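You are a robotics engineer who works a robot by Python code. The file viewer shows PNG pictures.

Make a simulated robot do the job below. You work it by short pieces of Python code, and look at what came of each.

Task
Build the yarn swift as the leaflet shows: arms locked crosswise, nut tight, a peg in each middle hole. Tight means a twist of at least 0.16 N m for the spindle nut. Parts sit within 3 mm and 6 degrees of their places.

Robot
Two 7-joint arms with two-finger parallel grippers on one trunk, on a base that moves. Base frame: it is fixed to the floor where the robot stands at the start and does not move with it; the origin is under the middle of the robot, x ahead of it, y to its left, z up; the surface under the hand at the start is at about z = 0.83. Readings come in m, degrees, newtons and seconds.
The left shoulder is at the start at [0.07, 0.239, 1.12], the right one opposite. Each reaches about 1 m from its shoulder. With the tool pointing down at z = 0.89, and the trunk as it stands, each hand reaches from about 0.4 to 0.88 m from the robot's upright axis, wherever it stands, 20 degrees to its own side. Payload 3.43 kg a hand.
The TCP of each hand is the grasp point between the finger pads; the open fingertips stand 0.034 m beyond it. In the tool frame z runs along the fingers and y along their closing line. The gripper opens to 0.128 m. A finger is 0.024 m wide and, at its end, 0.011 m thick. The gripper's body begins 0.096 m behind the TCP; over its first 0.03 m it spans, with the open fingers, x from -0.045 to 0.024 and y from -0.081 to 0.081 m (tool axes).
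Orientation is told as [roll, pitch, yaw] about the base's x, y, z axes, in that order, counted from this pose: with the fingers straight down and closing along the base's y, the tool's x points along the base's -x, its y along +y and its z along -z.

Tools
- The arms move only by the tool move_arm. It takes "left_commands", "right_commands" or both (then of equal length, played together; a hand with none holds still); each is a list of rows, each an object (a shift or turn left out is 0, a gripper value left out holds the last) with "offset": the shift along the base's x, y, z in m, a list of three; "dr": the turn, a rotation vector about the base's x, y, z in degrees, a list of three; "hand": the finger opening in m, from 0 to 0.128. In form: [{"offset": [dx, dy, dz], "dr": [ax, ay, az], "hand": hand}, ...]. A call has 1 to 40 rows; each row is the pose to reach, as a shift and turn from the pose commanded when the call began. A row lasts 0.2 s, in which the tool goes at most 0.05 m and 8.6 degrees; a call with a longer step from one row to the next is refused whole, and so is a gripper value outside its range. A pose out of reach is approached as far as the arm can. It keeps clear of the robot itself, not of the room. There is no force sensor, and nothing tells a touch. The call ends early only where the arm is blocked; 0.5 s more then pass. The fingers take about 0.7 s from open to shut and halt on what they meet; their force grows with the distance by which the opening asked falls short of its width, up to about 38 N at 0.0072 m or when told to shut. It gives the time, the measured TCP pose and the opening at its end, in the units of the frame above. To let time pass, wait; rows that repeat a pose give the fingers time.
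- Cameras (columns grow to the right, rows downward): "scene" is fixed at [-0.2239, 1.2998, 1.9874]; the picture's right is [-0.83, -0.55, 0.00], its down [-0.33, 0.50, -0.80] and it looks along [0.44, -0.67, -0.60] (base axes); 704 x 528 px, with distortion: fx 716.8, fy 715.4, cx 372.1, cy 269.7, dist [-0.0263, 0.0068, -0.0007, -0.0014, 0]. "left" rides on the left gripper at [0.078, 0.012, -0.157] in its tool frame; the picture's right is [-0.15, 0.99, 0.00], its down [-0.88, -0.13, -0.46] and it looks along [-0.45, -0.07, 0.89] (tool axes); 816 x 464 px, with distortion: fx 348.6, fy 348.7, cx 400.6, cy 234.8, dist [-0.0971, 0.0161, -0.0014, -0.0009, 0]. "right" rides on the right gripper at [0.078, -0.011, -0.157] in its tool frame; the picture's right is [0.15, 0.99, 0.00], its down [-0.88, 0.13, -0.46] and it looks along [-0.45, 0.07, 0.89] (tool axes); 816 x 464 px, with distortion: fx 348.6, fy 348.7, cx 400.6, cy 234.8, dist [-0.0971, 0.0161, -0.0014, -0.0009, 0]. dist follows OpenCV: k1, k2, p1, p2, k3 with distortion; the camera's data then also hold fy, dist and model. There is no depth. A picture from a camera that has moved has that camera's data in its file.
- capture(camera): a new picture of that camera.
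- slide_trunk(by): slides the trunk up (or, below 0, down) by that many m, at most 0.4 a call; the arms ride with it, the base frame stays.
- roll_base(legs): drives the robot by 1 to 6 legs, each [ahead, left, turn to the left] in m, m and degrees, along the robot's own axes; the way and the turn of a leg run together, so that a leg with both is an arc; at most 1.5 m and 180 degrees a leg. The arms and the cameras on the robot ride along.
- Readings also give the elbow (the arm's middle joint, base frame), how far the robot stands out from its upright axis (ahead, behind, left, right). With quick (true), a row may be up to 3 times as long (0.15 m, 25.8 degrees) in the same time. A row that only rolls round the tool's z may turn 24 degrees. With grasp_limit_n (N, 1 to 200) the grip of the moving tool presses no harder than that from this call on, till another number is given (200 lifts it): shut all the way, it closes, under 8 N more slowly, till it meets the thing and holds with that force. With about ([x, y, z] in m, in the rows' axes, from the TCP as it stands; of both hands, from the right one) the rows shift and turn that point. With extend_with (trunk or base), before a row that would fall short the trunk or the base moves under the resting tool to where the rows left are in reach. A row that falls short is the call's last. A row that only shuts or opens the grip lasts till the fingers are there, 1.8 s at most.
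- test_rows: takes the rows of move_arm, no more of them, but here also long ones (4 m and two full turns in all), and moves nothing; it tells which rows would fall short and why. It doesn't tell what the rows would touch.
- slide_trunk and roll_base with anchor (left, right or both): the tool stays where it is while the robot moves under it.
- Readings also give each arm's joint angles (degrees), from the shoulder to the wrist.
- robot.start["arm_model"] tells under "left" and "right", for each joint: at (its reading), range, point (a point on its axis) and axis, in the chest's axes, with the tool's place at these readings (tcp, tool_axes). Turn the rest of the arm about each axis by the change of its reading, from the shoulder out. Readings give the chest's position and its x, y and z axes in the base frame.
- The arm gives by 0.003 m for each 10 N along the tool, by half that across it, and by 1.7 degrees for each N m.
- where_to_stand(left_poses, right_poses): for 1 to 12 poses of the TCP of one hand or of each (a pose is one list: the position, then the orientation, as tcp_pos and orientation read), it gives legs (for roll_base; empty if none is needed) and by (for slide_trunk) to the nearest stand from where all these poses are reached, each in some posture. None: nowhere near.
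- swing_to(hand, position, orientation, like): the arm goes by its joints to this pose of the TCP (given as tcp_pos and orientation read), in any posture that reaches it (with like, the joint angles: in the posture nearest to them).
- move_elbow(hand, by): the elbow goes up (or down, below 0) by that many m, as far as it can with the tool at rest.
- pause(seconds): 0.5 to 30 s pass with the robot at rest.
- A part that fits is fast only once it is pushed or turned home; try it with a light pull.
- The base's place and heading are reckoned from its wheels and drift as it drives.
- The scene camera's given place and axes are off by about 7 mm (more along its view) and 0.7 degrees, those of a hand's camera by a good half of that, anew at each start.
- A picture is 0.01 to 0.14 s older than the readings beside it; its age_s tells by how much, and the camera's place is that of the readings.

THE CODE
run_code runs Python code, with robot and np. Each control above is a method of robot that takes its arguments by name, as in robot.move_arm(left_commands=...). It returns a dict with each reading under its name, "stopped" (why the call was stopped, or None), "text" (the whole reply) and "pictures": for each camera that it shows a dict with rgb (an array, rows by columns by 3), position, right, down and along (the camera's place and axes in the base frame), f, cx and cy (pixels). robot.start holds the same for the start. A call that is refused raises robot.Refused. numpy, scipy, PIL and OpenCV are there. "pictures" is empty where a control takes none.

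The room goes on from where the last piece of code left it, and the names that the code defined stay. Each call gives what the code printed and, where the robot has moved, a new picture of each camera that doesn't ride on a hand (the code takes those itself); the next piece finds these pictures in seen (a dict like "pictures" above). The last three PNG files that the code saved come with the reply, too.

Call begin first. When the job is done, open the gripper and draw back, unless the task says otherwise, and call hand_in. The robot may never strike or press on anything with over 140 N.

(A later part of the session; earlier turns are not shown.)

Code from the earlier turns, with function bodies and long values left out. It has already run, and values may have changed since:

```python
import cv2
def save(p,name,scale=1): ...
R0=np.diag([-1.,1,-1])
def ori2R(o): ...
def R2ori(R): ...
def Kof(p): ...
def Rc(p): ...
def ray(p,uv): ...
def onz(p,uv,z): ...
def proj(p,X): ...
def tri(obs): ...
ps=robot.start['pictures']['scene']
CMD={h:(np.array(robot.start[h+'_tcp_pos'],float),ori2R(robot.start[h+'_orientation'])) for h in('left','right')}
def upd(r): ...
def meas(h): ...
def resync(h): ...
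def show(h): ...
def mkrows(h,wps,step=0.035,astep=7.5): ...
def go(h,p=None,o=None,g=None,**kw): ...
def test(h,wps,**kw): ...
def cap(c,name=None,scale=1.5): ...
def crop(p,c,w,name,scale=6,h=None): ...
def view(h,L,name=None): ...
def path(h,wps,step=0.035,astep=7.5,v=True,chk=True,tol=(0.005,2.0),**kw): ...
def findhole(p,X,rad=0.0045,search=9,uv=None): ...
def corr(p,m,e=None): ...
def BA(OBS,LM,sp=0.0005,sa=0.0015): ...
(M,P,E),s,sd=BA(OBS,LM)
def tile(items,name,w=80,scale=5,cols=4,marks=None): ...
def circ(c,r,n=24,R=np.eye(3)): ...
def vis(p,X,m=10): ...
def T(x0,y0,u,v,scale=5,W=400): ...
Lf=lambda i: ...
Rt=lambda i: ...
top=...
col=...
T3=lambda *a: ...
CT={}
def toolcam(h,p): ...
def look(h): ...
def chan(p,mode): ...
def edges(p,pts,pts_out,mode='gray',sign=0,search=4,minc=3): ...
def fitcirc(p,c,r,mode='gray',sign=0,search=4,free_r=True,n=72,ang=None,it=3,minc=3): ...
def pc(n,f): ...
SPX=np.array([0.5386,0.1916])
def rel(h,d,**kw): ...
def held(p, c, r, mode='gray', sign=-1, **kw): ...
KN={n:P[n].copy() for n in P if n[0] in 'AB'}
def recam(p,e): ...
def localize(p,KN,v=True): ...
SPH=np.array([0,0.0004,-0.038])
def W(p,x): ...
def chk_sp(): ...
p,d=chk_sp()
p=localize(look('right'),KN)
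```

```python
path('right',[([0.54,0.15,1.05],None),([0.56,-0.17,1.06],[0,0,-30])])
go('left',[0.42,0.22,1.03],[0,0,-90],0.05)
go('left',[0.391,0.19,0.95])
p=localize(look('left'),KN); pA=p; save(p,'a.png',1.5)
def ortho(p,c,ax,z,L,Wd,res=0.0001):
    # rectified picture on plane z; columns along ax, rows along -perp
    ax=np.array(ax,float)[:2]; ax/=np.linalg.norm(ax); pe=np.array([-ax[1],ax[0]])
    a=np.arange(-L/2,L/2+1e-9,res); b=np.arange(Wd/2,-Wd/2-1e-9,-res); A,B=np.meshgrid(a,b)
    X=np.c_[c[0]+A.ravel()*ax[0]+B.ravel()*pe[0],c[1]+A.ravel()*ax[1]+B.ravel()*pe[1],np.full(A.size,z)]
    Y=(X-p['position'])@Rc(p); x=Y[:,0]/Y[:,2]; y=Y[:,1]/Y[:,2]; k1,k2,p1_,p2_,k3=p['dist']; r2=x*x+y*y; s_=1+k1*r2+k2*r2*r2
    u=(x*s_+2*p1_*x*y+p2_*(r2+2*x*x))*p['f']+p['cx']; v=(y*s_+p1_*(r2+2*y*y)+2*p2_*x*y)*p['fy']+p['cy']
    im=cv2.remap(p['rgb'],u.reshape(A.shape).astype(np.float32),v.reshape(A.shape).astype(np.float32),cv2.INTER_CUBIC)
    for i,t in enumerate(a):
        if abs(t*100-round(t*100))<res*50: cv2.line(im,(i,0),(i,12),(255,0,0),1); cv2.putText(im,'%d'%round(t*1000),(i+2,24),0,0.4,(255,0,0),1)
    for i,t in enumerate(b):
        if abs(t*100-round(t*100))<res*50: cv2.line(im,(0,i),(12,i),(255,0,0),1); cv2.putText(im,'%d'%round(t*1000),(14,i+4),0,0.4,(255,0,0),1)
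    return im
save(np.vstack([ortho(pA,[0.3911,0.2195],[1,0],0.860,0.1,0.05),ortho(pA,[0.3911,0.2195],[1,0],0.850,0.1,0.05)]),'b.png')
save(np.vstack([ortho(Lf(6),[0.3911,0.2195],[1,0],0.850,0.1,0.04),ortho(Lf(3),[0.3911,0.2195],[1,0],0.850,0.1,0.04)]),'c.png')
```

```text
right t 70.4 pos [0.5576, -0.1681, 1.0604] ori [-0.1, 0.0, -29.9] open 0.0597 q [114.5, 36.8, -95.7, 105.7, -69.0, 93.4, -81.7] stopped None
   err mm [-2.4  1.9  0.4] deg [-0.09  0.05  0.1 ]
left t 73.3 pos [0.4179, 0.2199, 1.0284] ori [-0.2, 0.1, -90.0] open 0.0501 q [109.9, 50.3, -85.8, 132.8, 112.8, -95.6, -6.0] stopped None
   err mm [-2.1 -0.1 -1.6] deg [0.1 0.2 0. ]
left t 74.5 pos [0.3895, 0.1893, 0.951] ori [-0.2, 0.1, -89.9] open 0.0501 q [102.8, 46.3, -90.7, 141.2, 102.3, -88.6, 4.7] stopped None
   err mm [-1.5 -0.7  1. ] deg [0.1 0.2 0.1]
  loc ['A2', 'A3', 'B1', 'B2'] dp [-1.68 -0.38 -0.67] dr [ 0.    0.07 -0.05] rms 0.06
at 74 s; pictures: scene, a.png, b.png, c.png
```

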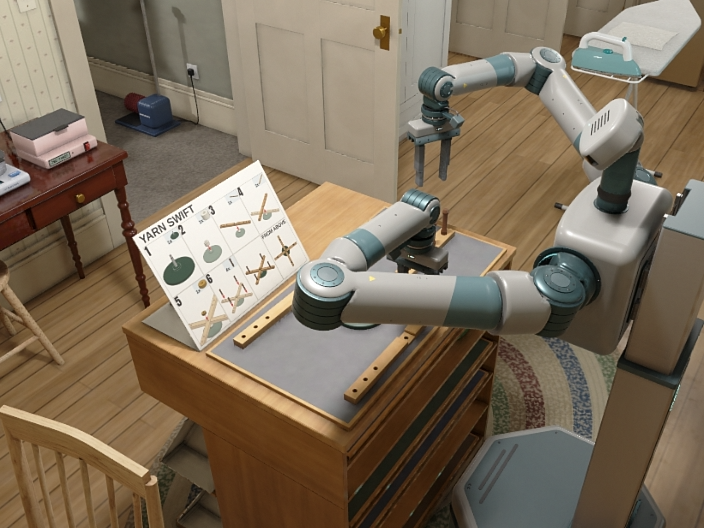

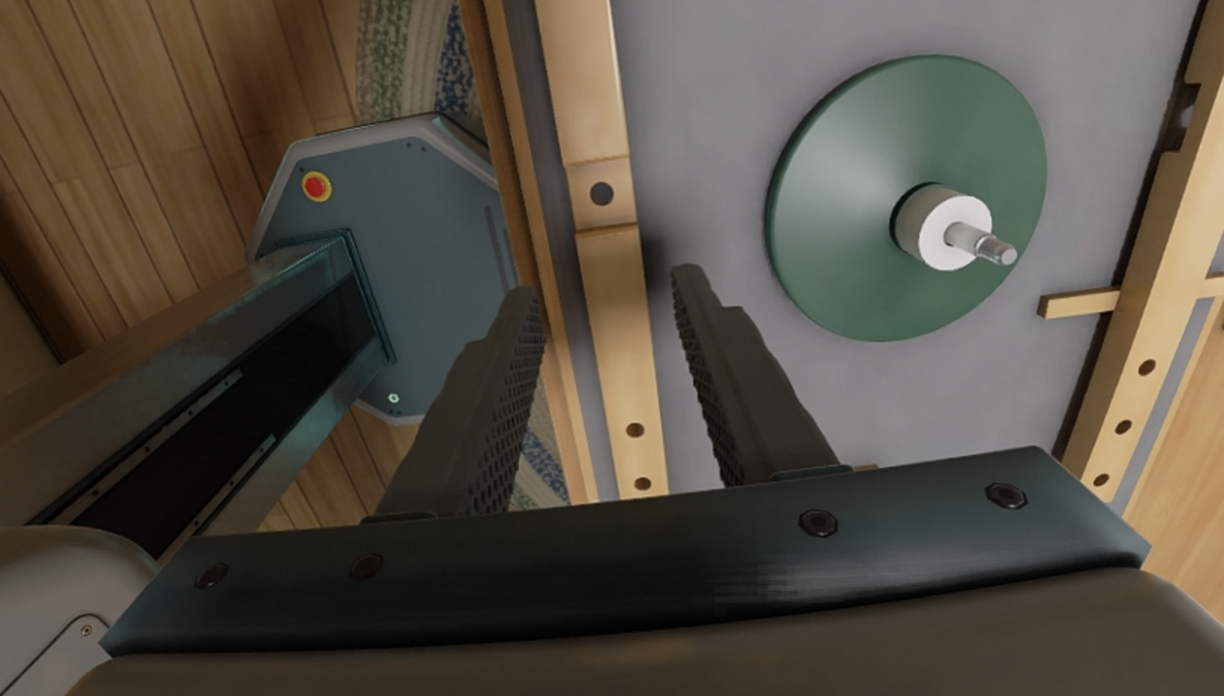

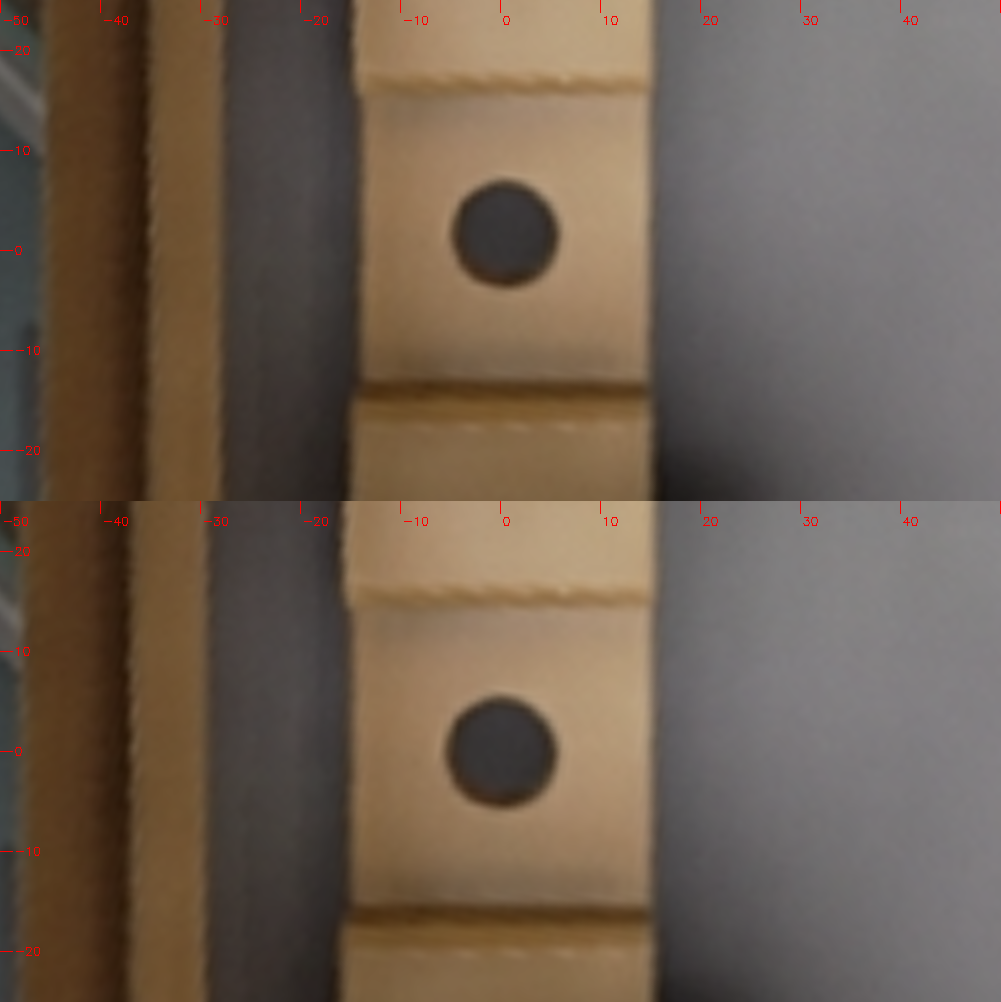

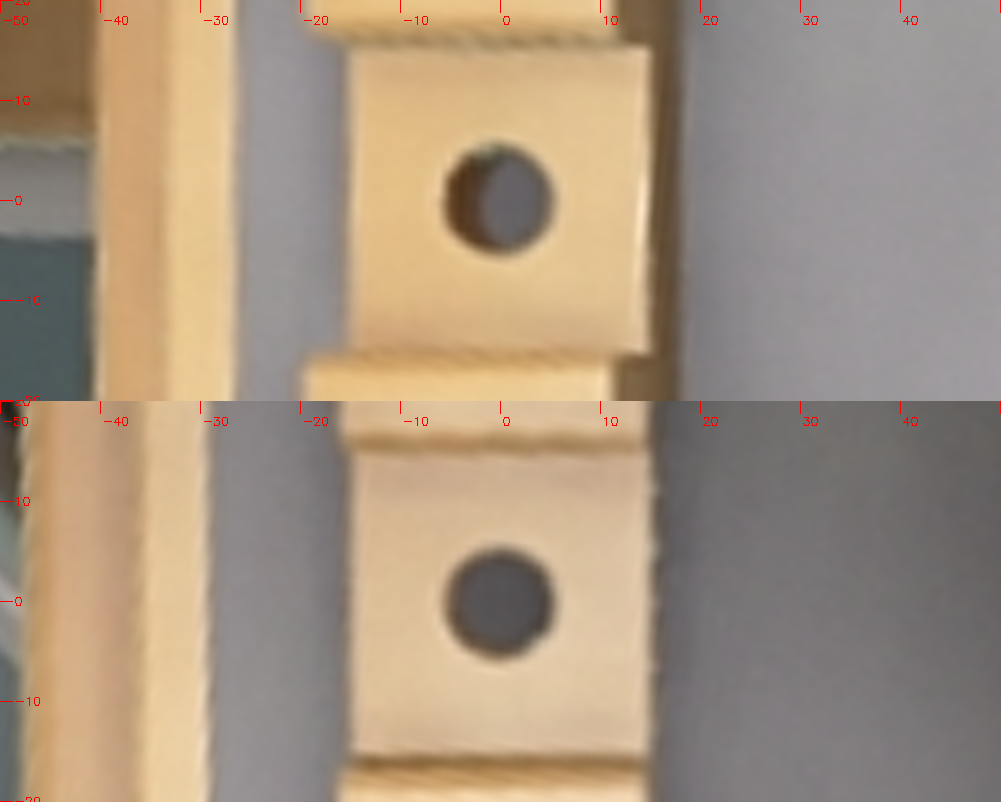

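```python
tgt=np.array([0.3910,0.1895])
d=tgt-p['ip'][:2]; print(p['ip'],d)
test('left',[(CMD['left'][0]+[d[0],d[1],-0.071],None)])
rel('left',[d[0],d[1],-0.045],step=0.02)
p=localize(look('left'),KN); d=tgt-p['ip'][:2]; print(p['ip'],d,R2ori(p['iR']))
rel('left',[d[0],d[1],0.880-p['ip'][2]],step=0.012)
p=localize(look('left'),KN); d=tgt-p['ip'][:2]; print(p['ip'],d,R2ori(p['iR'])); save(p,'a.png',1.5)
```

```text
[0.3892 0.1889 0.9509] [0.0018 0.0006]
every row is in reach
left t 75.6 pos [0.3911, 0.1886, 0.906] ori [-0.2, 0.0, -89.9] open 0.0501 q [97.4, 46.3, -93.7, 141.9, 94.6, -87.0, 5.3] stopped None
   err mm [-1.7 -2.   1. ] deg [-0.   0.2  0.1]
few landmarks 0
[0.3926 0.1893 0.9063] [-0.0016  0.0002] [ -0.3009   0.0133 -89.9065]
left t 76.6 pos [0.3902, 0.1898, 0.8807] ori [-0.3, 0.0, -89.9] open 0.0501 q [95.5, 46.5, -96.6, 142.4, 90.4, -85.4, 5.7] stopped None
   err mm [-1.  -1.1  2. ] deg [-0.   0.3  0.1]
few landmarks 0
[0.3908 0.1905 0.8796] [ 0.0002 -0.001 ] [ -0.4153  -0.0017 -89.9503]
at 77 s; pictures: scene, a.png
```

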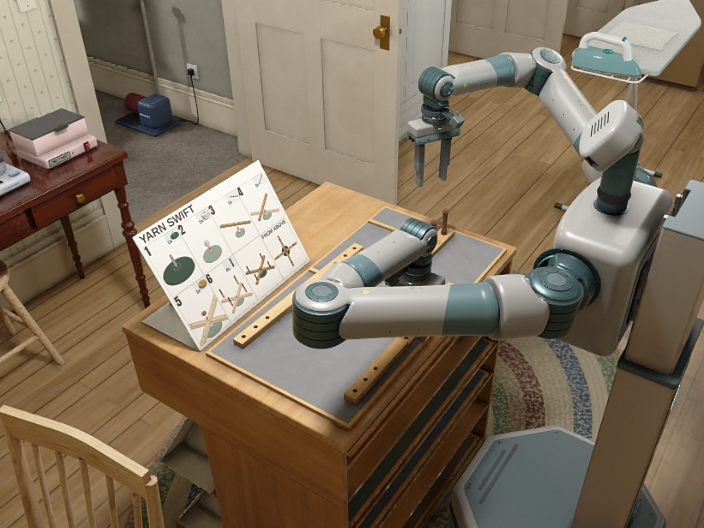

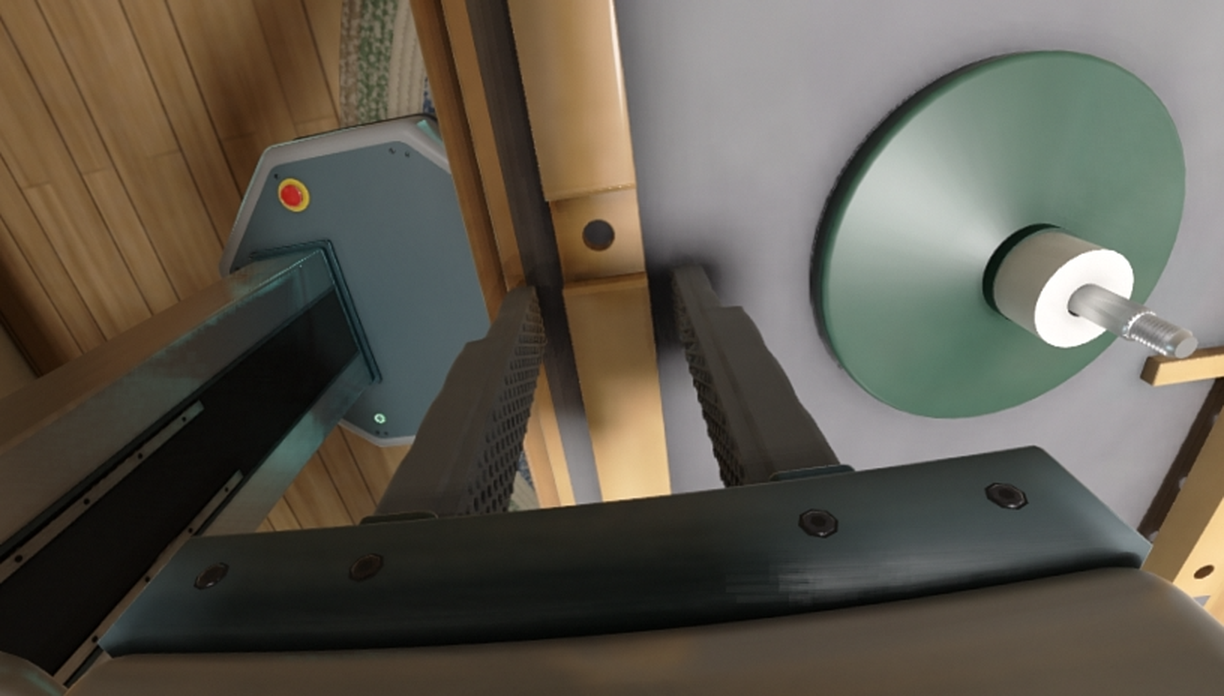

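```python
go('left',g=0.0,grasp_limit_n=200)
p=look('left'); pA0=p
f,q=held(p,[0,0,-0.029],0.0055,'red',1,search=1) if False else (None,None)
def ftool(p):
    h=p['h']; q=dict(p); q['position']=R0@CT[h][0]; q['right'],q['down'],q['along']=(R0@CT[h][1]).T; return q
zn=0.851-p['ip'][2]; print('zn',zn,p['ip'])
f=fitcirc(ftool(p),[-0.029,0,zn],0.0055,'red',1); pc('hole',f); HA=f[0]
rel('left',[0,0,0.03],step=0.008)
p=look('left'); f=fitcirc(ftool(p),HA,0.0055,'rb',1); pc('hole',f)
save(np.vstack([ortho(ftool(x),[-0.04,0],[1,0],zn+0.009,0.26,0.06,res=0.0002) for x in (pA0,p)]),'a.png')
```

```text
left t 77.6 pos [0.3899, 0.1894, 0.8811] ori [-0.1, 0.2, -90.0] open 0.0298 q [95.6, 46.3, -96.6, 142.5, 90.2, -85.6, 6.0] stopped None
   err mm [-1.3 -1.5  2.4] deg [0.2 0.1 0. ]
zn -0.030022551188721325 [0.3891 0.1904 0.881 ]
hole ('c', array([-0.0289,  0.0005, -0.03  ]), 'r 5.56', 'n', 72, 'med 0.03')
left t 78.9 pos [0.3908, 0.1898, 0.9102] ori [-0.2, 0.1, -90.0] open 0.0298 q [98.8, 46.5, -94.0, 142.1, 95.6, -86.8, 5.3] stopped None
   err mm [-0.4 -1.1  1.5] deg [0.1 0.2 0. ]
hole ('c', array([-0.0302,  0.0007, -0.03  ]), 'r 4.45', 'n', 61, 'med 0.19')
at 79 s; pictures: scene, a.png
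```

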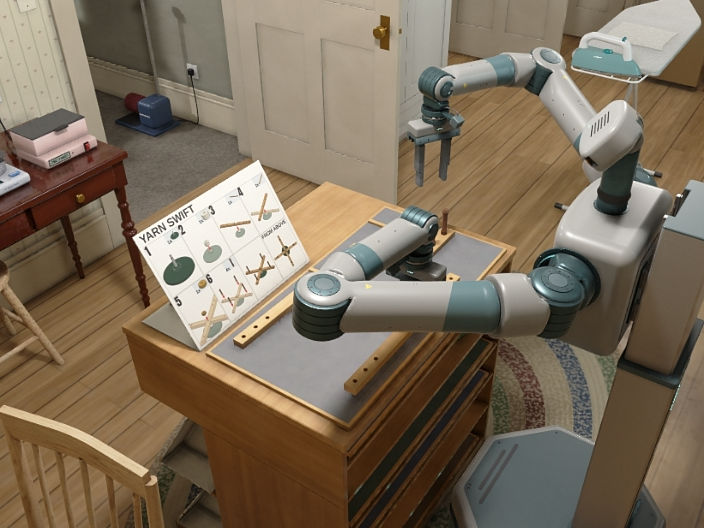

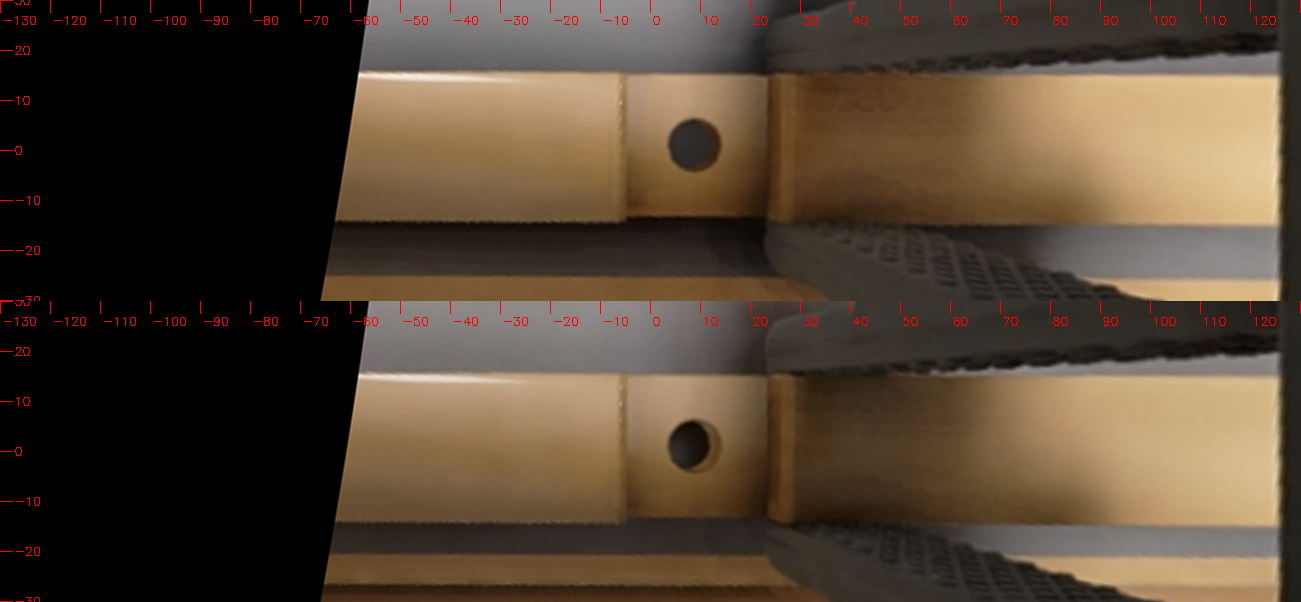

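```python
AH=np.array([HA[0],HA[1],HA[2]-0.009])
for n in list(KN):
    if n[0]=='A': del KN[n]
R=ori2R([0,0,-72]); t=np.r_[SPX,0.965]-R@R0@AH; print(t)
path('left',[([0.395,0.19,0.95],None),([0.42,0.19,1.005],None),(t,R)],step=0.02,astep=4)
p=localize(look('left'),KN); save(p,'a.png',1.5)
q=look('right'); save(q,'b.png',1.5)
```

```text
[0.547 0.164 1.004]
left t 82.5 pos [0.5458, 0.1629, 1.0039] ori [0.0, 0.1, -72.0] open 0.0298 q [106.4, 37.6, -91.9, 111.0, 104.8, -93.0, 1.5] stopped None
   err mm [-1.2 -1.1 -0.1] deg [0.1  0.03 0.  ]
  loc ['B1', 'B2', 'B3'] dp [-0.02 -1.16 -0.44] dr [-0.01  0.01 -0.03] rms 0.03
at 82 s; pictures: scene, a.png, b.png
```

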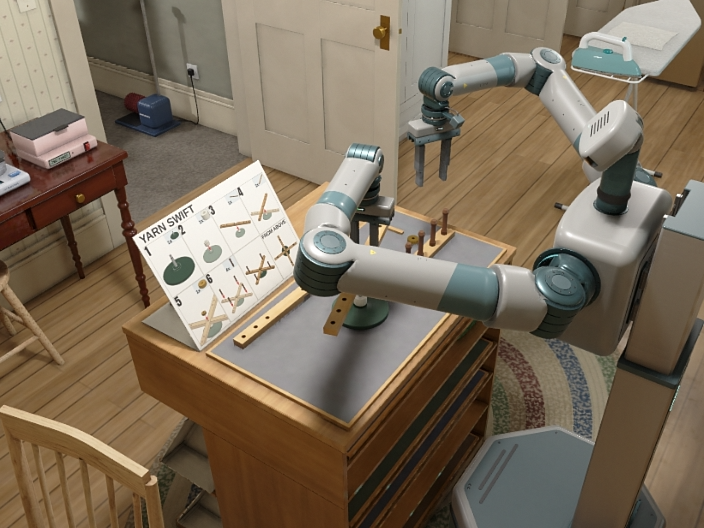

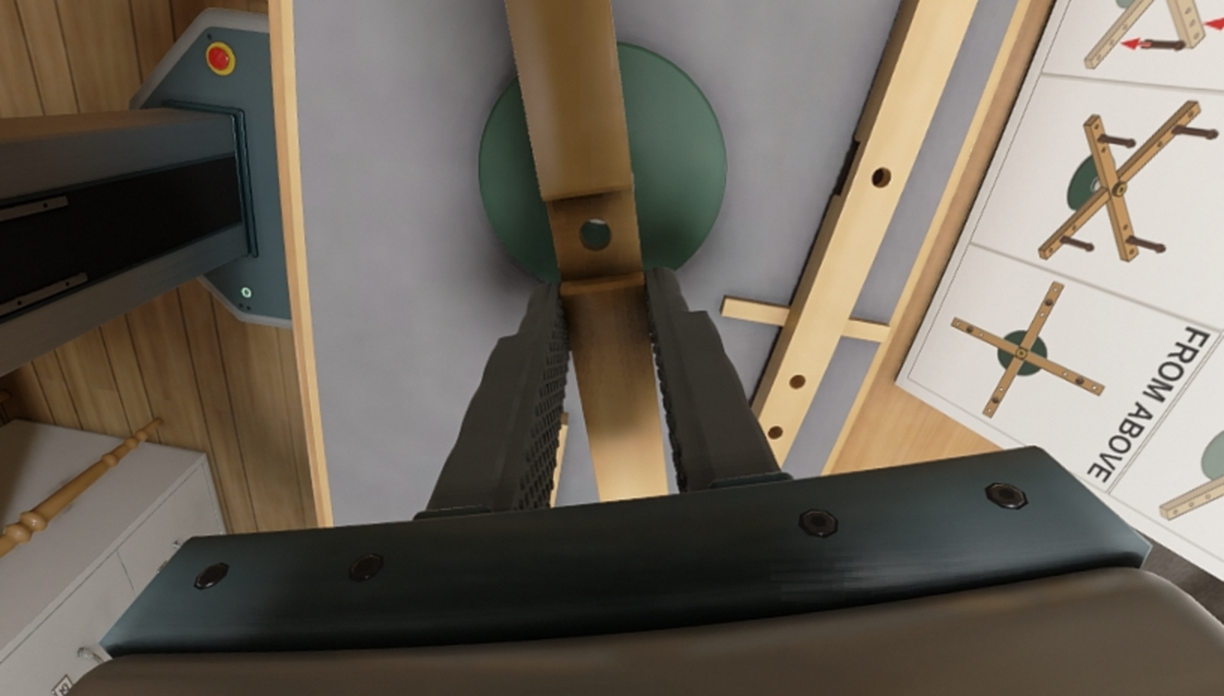

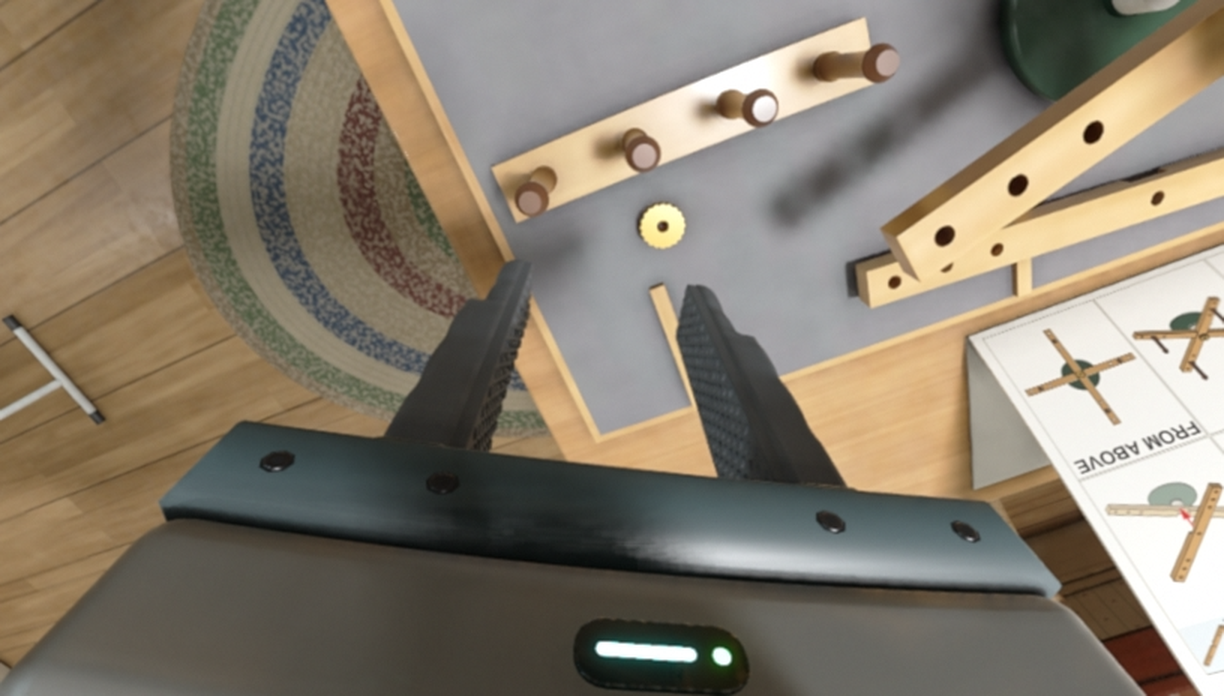

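```python
def onplane(p,uv,X0,n):
    d=ray(p,uv); o=p['position']; return (o+d*(((X0-o)@n)/(d@n))[:,None]).squeeze()
c=W(p,AH); n=p['iR'][:,1]; ax=-p['iR'][:,0]
for uv in [(945,236),(1017,185),(1093,131)]:
    X=onplane(q,(np.array(uv)+.5)/1.5-.5,c,n); print(X,(X-c)@ax, X[2]-c[2]-0.018)
def chk(h,pt,tg,KN,v=True):
    p=localize(look(h),KN,v); b=W(p,pt)
    rim=fitcirc(p,[*SPX,0.852],0.0698,'green',-1,free_r=False)
    print('  rim',None if rim is None else (rim[0][:2],rim[2]),' pt',b,'err mm',np.round((tg-b[:2])*1000,2),'ori',np.round(R2ori(p['iR']),2)); return p,tg-b[:2]
p,d=chk('left',AH,SPX,KN)
pc('hole',fitcirc(ftool(p),HA,0.0055,'red',1,search=2))
rel('left',[d[0],d[1],-0.032],step=0.012); p,d=chk('left',AH,SPX,KN)
rel('left',[0.8*d[0],0.8*d[1],0.929-W(p,AH)[2]]); p,d=chk('left',AH,SPX,KN)
tile([(p,W(p,AH),'')],'a.png',w=100,scale=7,cols=1,marks=np.r_[circ(W(p,HA),0.0055),circ(top,0.003)])
```

```text
[ 0.602  -0.0099  0.9832] 0.20995300946647957 0.000427927466010964
[0.5897 0.028  0.9826] 0.17012041018756294 -0.0001613912025337609
[0.5771 0.0669 0.9823] 0.12926220746887176 -0.000515019383155662
  loc ['B1', 'B2', 'B3'] dp [-0.02 -1.16 -0.44] dr [-0.01  0.01 -0.03] rms 0.03
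  rim (array([0.5386, 0.1913]), 48)  pt [0.5372 0.1899 0.9648] err mm [1.41 1.72] ori [ -0.04   0.18 -72.02]
hole ('c', array([-0.0288,  0.0005, -0.03  ]), 'r 5.58', 'n', 60, 'med 0.06')
left t 83.5 pos [0.5466, 0.1641, 0.9744] ori [-0.1, 0.2, -72.0] open 0.0298 q [103.7, 37.9, -93.0, 112.1, 101.9, -91.1, 2.0] stopped None
   err mm [-1.8 -1.6  2.4] deg [0.16 0.16 0.  ]
  loc ['B2', 'B3'] dp [-0.12 -1.22  0.43] dr [-0.02 -0.   -0.01] rms 0.02
  rim (array([0.5386, 0.1912]), 49)  pt [0.5381 0.1906 0.9347] err mm [0.49 1.01] ori [ -0.08   0.33 -71.93]
left t 84.1 pos [0.546, 0.1653, 0.9671] ori [0.0, 0.2, -72.0] open 0.0298 q [103.2, 38.2, -93.2, 112.3, 101.2, -90.8, 1.9] stopped None
   err mm [-2.8 -1.2  0.8] deg [0.19 0.06 0.  ]
  loc ['B2', 'B3'] dp [-0.72 -1.01  0.89] dr [-0.03 -0.   -0.  ] rms 0.04
  rim (array([0.5388, 0.1912]), 48)  pt [0.5384 0.1924 0.9292] err mm [ 0.2  -0.82] ori [ -0.05   0.25 -72.04]
at 84 s; pictures: scene, a.png
```

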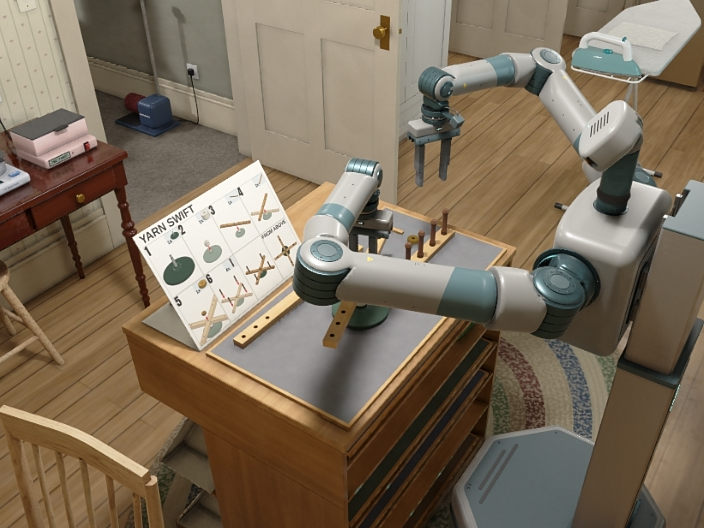

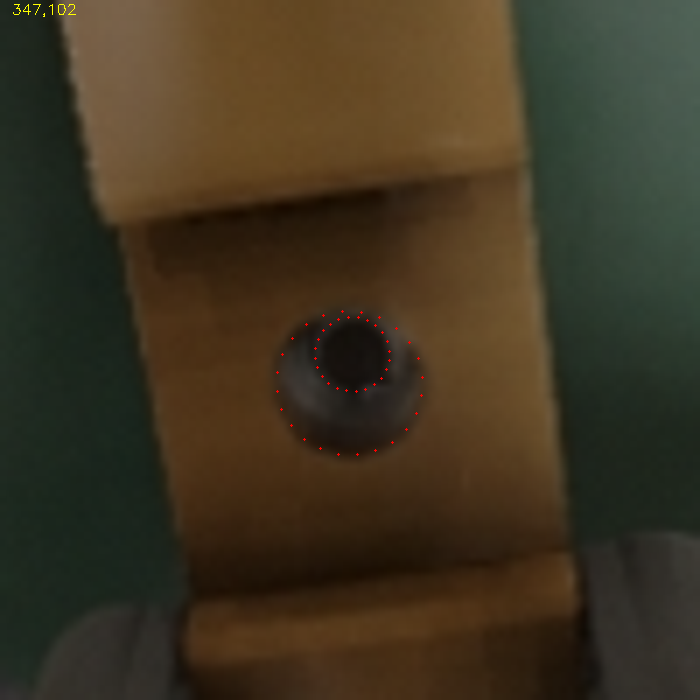

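```python
SPX=np.array([0.5386,0.1915]); top[:2]=SPX
def descend(h,pt,tg,KN,steps,gain=0.6,lag=0.002,lim=0.0015):
    p,d=chk(h,pt,tg,KN,False)
    for dz in steps:
        z0=W(p,pt)[2]
        rel(h,[gain*d[0],gain*d[1],-dz],v=False,step=0.003); p,d=chk(h,pt,tg,KN,False)
        if z0-W(p,pt)[2]<dz-lag: print('lagging'); break
        if np.linalg.norm(d)>lim: print('off'); break
    return p,d
p,d=descend('left',AH,SPX,KN,[0.002,0.004,0.005,0.005,0.004,0.004])
tile([(p,W(p,AH),'')],'a.png',w=100,scale=7,cols=1,marks=np.r_[circ(W(p,HA),0.0055),circ(top,0.003)])
```

```text
rim (array([0.5387, 0.1913]), 49)  pt [0.5384 0.1924 0.9292] err mm [ 0.21 -0.92] ori [ -0.05   0.25 -72.04]
  rim (array([0.5387, 0.1911]), 46)  pt [0.5384 0.1918 0.9264] err mm [ 0.16 -0.29] ori [ -0.     0.25 -71.95]
  rim (array([0.5386, 0.1912]), 48)  pt [0.5391 0.1911 0.9224] err mm [-0.52  0.42] ori [ -0.08   0.31 -71.99]
  rim (array([0.5385, 0.1912]), 49)  pt [0.539  0.1918 0.9174] err mm [-0.41 -0.3 ] ori [ -0.07   0.31 -71.97]
  rim (array([0.5386, 0.1913]), 48)  pt [0.5394 0.1911 0.9121] err mm [-0.75  0.45] ori [ -0.05   0.28 -71.99]
  rim (array([0.5385, 0.1912]), 50)  pt [0.5384 0.192  0.9083] err mm [ 0.23 -0.49] ori [ -0.1    0.17 -72.02]
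  rim (array([0.5384, 0.1912]), 50)  pt [0.5385 0.1919 0.9048] err mm [ 0.11 -0.41] ori [ -0.14   0.27 -71.98]
at 89 s; pictures: scene, a.png
```

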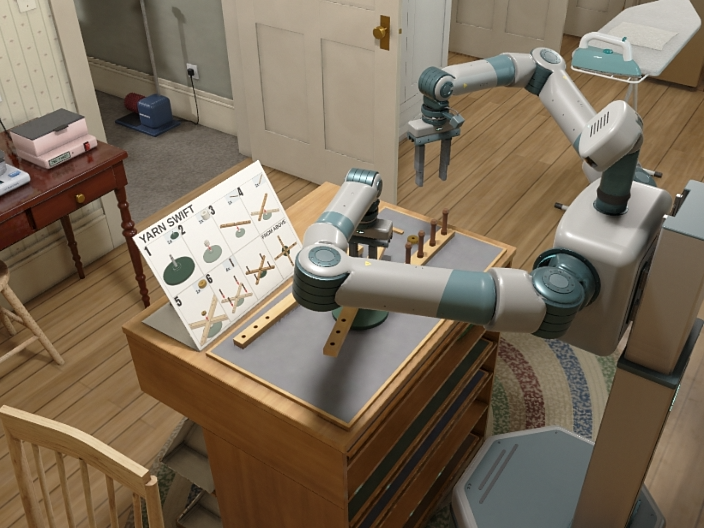

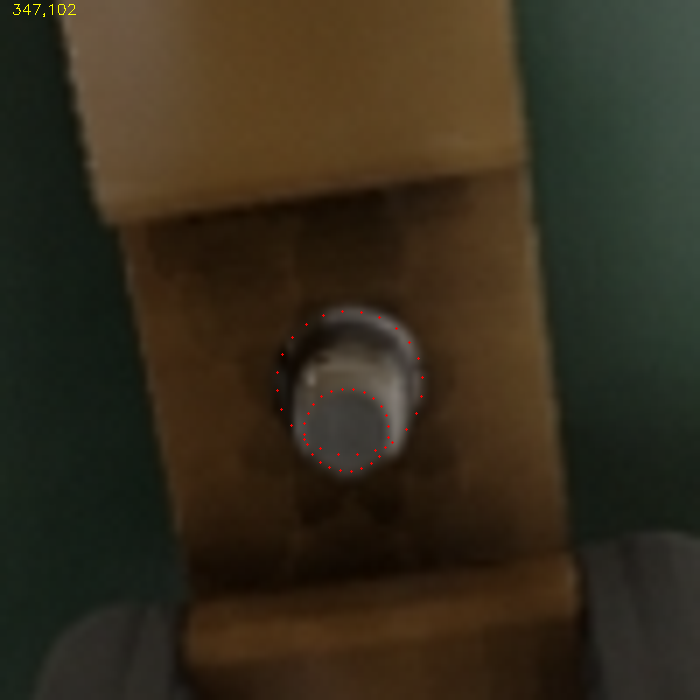

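```python
p,d=descend('left',AH,SPX,KN,[0.006,0.005])
rel('left',[0.5*d[0],0.5*d[1],0.8908-W(p,AH)[2]]); p,d=chk('left',AH,SPX,KN)
go('left',g=0.036); go('left',g=0.06)
rel('left',[0,0,0.10],step=0.02)
p=localize(look('left'),KN); save(p,'a.png',1.5)
q=look('right'); save(q,'b.png',1.5)
```

```text
rim (array([0.5384, 0.1912]), 50)  pt [0.5385 0.1919 0.9048] err mm [ 0.11 -0.41] ori [ -0.14   0.27 -71.98]
  rim (array([0.5386, 0.1913]), 51)  pt [0.5386 0.1921 0.8984] err mm [ 0.04 -0.58] ori [ -0.11   0.17 -72.04]
  rim (array([0.5386, 0.1911]), 50)  pt [0.5383 0.1918 0.8938] err mm [ 0.31 -0.26] ori [ -0.09   0.27 -71.97]
left t 91.2 pos [0.546, 0.1643, 0.9306] ori [0.0, 0.2, -72.0] open 0.0298 q [100.2, 38.3, -95.3, 113.4, 97.6, -87.9, 2.5] stopped None
   err mm [-2.4 -0.8  2.3] deg [0.19 0.06 0.  ]
  loc ['B2', 'B3'] dp [-0.11 -1.99 -0.73] dr [-0.04  0.01  0.02] rms 0.06
  rim (array([0.5385, 0.1913]), 49)  pt [0.538  0.1919 0.8917] err mm [ 0.59 -0.37] ori [ -0.08   0.3  -72.01]
left t 91.8 pos [0.5468, 0.1648, 0.9289] ori [-0.1, 0.2, -72.0] open 0.0359 q [100.2, 38.4, -95.4, 113.4, 97.5, -87.9, 2.5] stopped None
   err mm [-1.6 -0.3  0.6] deg [0.16 0.16 0.  ]
left t 92.4 pos [0.5469, 0.1661, 0.9296] ori [-0.1, 0.2, -72.0] open 0.0594 q [100.2, 38.3, -95.4, 113.3, 97.6, -87.9, 2.5] stopped None
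   err mm [-1.5  1.   1.3] deg [0.16 0.16 0.  ]
left t 94.0 pos [0.5464, 0.1643, 1.0287] ori [-0.1, 0.1, -72.0] open 0.0594 q [108.1, 37.4, -90.8, 109.5, 106.9, -94.9, 0.7] stopped None
   err mm [-2.  -0.8  0.4] deg [0.06 0.13 0.  ]
few landmarks 1
at 94 s; pictures: scene, a.png, b.png
```

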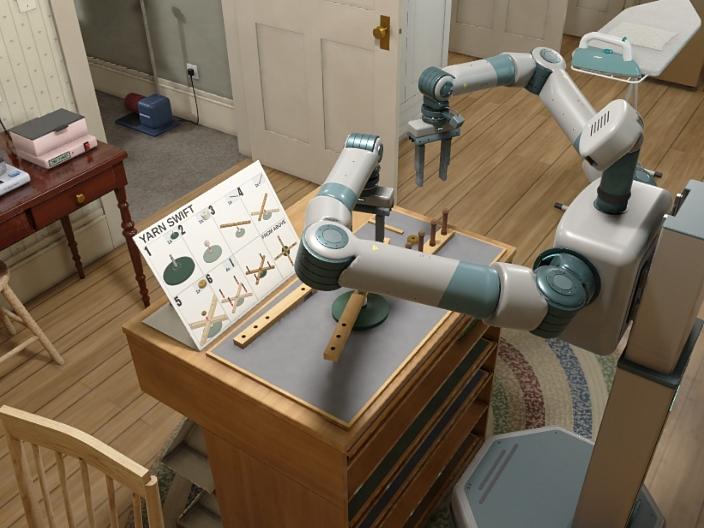

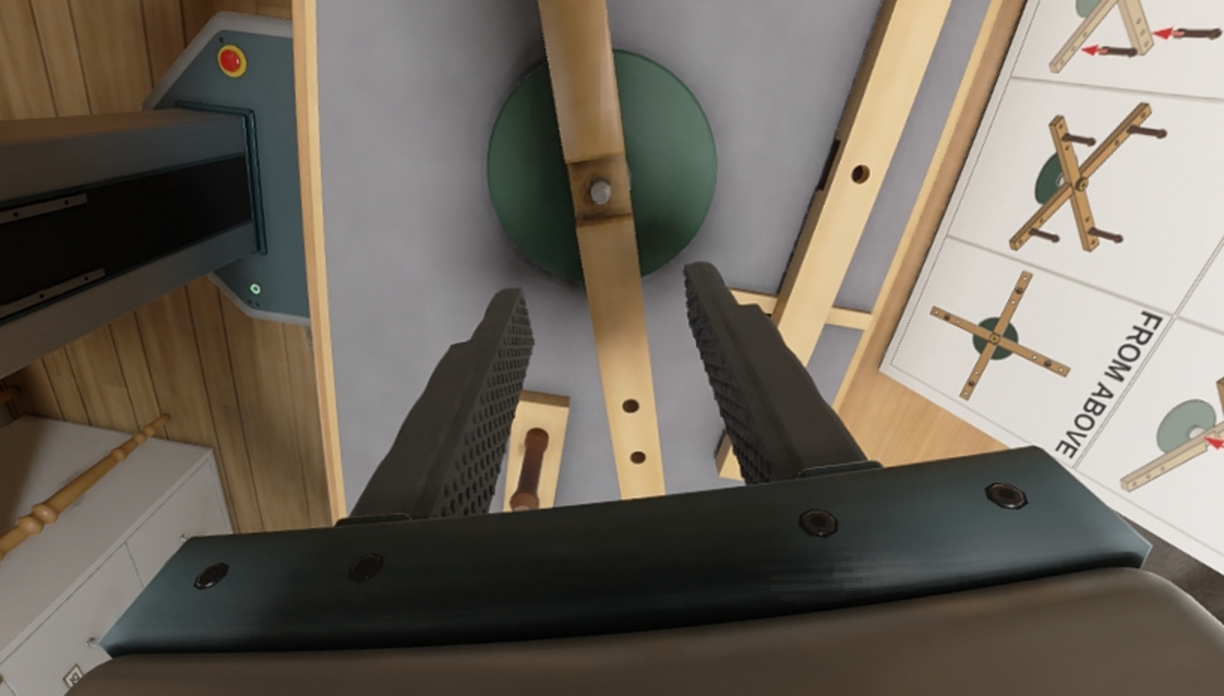

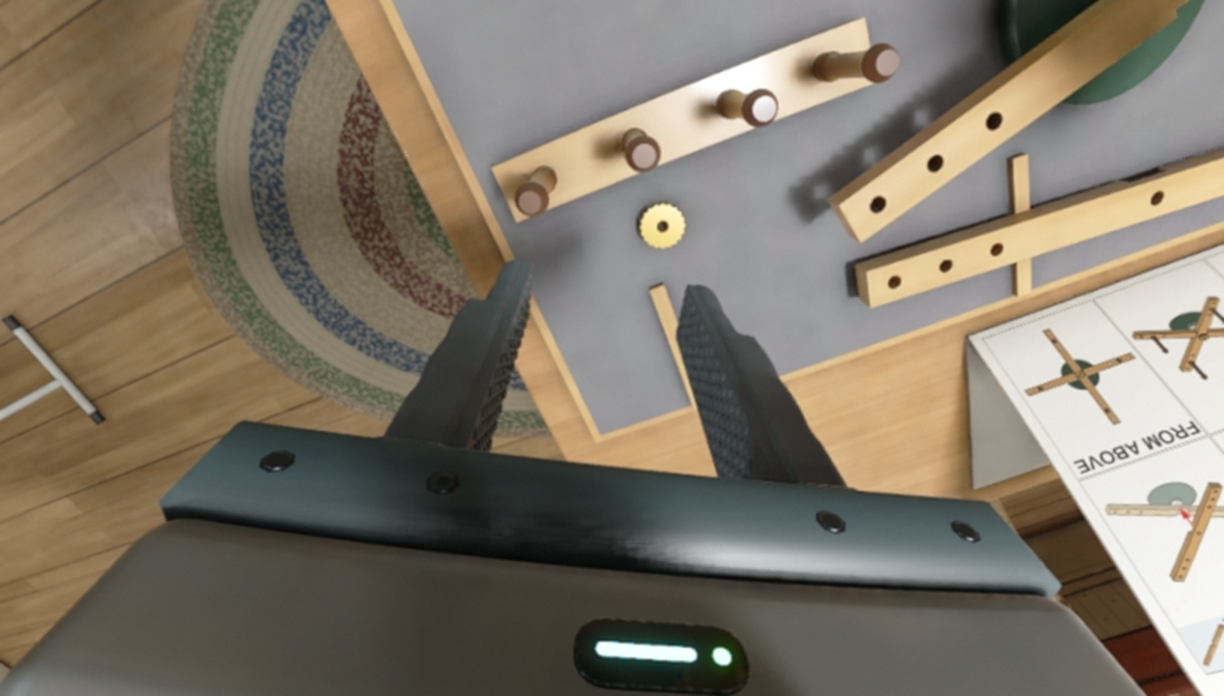

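```python
print('leaflet top',onplane(ps,(258,160),np.array([0,0.085,0]),np.array([0,1.,0])),onplane(ps,(133,237),np.array([0,0.508,0]),np.array([0,1.,0])))
KN2=dict(KN); KN2['nut']=P['nut']
q=localize(q,KN2)
def armholes(ang,z=0.909,pre='A',c=None):
    c=SPX if c is None else c
    u=np.array([np.cos(np.radians(ang)),np.sin(np.radians(ang))])
    return {pre+str(i):np.r_[c+u*t,z] for i,t in zip((0,1,2,4,5,6),(0.21,0.17,0.13,-0.13,-0.17,-0.21))}
def measholes(p,H,search=7):
    out={}
    for n,X in H.items():
        if not vis(p,X,5): continue
        b=findhole(p,X,search=search)
        if b:
            Y=onz(p,b[1],X[2]); dd=Y[:2]-SPX; out[n]=Y
            print('   ',n,Y,'r %.1f ang %.2f'%(np.linalg.norm(dd)*1000,np.degrees(np.arctan2(dd[1],dd[0]))))
    return out
measholes(q,armholes(-72)); measholes(p,armholes(-72))
uB=(P['B6']-P['B0']); uB/=np.linalg.norm(uB); print(uB)
zt=np.array([0,0,-1.]); zt-=uB*(zt@uB); zt/=np.linalg.norm(zt); RB=np.stack([uB,np.cross(zt,uB),zt],1); print(R2ori(RB))
gB=P['B3']-0.032*uB-zt*0.020; print(gB)
go('left',gB-zt*0.07+[0,0,0.04],RB,0.052); go('left',gB-zt*0.04)
p=localize(look('left'),KN); d=gB-zt*0.04-p['ip']; print(d); save(p,'a.png',1.5)
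```

```text
leaflet top [0.936  0.085  1.0961] [0.931  0.508  1.0976]
  loc ['B0', 'B1', 'B2', 'B3', 'nut'] dp [-0.47  0.66 -0.38] dr [-0.02  0.01 -0.04] rms 0.05
    A0 [ 0.6023 -0.0076  0.909 ] r 209.1 ang -72.25
    A1 [0.5901 0.0304 0.909 ] r 169.1 ang -72.25
    A2 [0.5779 0.0686 0.909 ] r 129.0 ang -72.26
    A1 [0.5912 0.0331 0.909 ] r 166.9 ang -71.62
    A2 [0.579  0.0713 0.909 ] r 126.8 ang -71.43
[ 0.0533  0.9982 -0.0266]
[  0.      -1.5264 -93.056 ]
[0.6874 0.1901 0.8859]
left t 95.5 pos [0.6871, 0.1904, 0.9975] ori [-0.4, -1.6, -92.8] open 0.0517 q [101.0, 31.4, -90.5, 81.4, 99.8, -95.5, -42.1] stopped None
   err mm [-0.4 -1.5  1.6] deg [-0.05  0.4   0.25]
left t 96.5 pos [0.6858, 0.1894, 0.9263] ori [-0.3, -1.5, -92.7] open 0.0517 q [95.7, 32.3, -92.5, 84.1, 95.8, -89.9, -40.9] stopped None
   err mm [-1.7 -1.7  0.4] deg [0.04 0.3  0.35]
  loc ['B2', 'B3'] dp [-1.54 -1.33  0.2 ] dr [-0.    0.01  0.01] rms 0.02
[ 0.0023  0.0019 -0.0005]
at 96 s; pictures: scene, a.png
```

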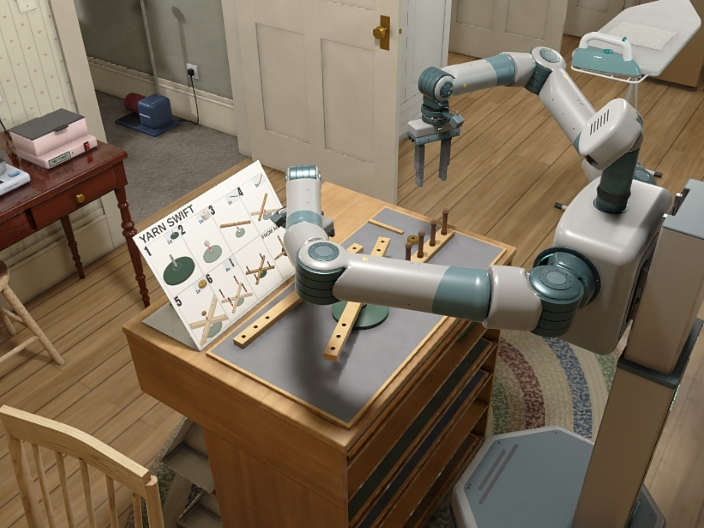

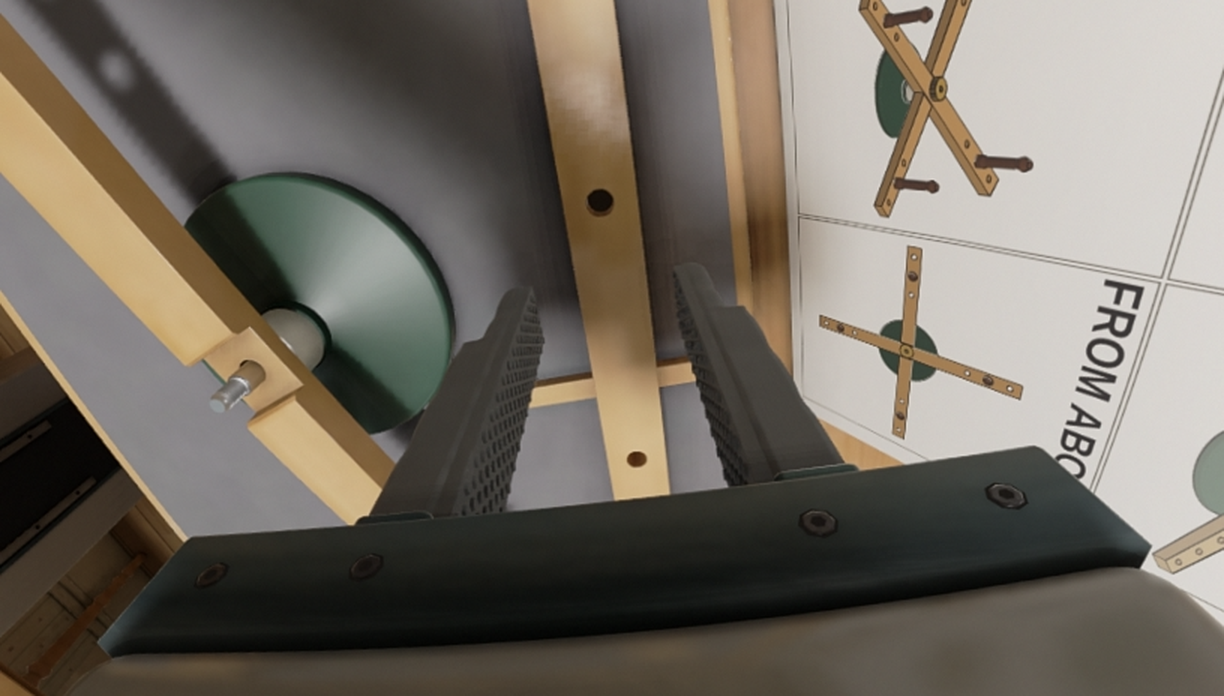

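```python
rel('left',d+zt*0.04,step=0.012)
p=look('left'); f=fitcirc(p,P['B3'],0.0055,'red',1); pc('hole',f); print(p['ip'],(f[0]-p['ip'])@p['iR']@R0)
go('left',g=0.0)
p=look('left'); zn=((P['B3']-p['ip'])@p['iR']@R0)[2]; f=fitcirc(ftool(p),[-0.032,0,zn],0.0055,'red',1); pc('hole',f); HB=f[0]; pB0=p
rel('left',[0,0,0.03],step=0.008)
p=look('left'); pc('hole',fitcirc(ftool(p),HB,0.0055,'red',1,search=2))
go('left',CMD['left'][0]+[0,0,0.09],[0,0,-93],step=0.02)
p=look('left'); pc('hole',fitcirc(ftool(p),HB,0.0055,'red',1,search=2))
save(np.vstack([ortho(ftool(x),[-0.0,0],[1,0],zn,0.26,0.06,res=0.0002) for x in (pB0,p)]),'a.png')
```

```text
left t 97.8 pos [0.6902, 0.1921, 0.886] ori [-0.3, -1.6, -92.8] open 0.0517 q [92.8, 32.3, -94.3, 83.7, 93.7, -86.4, -41.5] stopped None
   err mm [0.5 0.1 0.6] deg [-0.06  0.3   0.25]
hole ('c', array([0.6903, 0.223 , 0.8651]), 'r 5.55', 'n', 66, 'med 0.07')
[0.6896 0.1926 0.8843] [-0.0309 -0.0005 -0.0185]
left t 98.8 pos [0.6901, 0.1918, 0.886] ori [0.0, -1.3, -93.0] open 0.0295 q [92.8, 32.3, -94.2, 83.9, 93.5, -86.4, -41.6] stopped None
   err mm [ 0.4 -0.2  0.6] deg [ 0.23 -0.01  0.06]
hole ('c', array([-0.031 ,  0.0005, -0.0192]), 'r 5.57', 'n', 67, 'med 0.07')
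left t 100.1 pos [0.6884, 0.1907, 0.9168] ori [-0.2, -1.5, -93.1] open 0.0295 q [94.8, 32.1, -92.8, 83.5, 95.0, -89.0, -41.7] stopped None
   err mm [-1.3 -1.3  1.4] deg [ 0.04  0.2  -0.05]
hole ('c', array([-0.0308,  0.0004, -0.0192]), 'r 5.69', 'n', 54, 'med 0.10')
left t 101.5 pos [0.6877, 0.1922, 1.006] ori [-0.1, -0.4, -93.1] open 0.0295 q [101.4, 30.8, -90.2, 81.0, 98.8, -96.7, -42.3] stopped None
   err mm [-2.   0.2  0.6] deg [-0.39  0.12 -0.1 ]
hole ('c', array([-0.031 ,  0.0005, -0.0192]), 'r 5.69', 'n', 72, 'med 0.08')
at 101 s; pictures: scene, a.png
```

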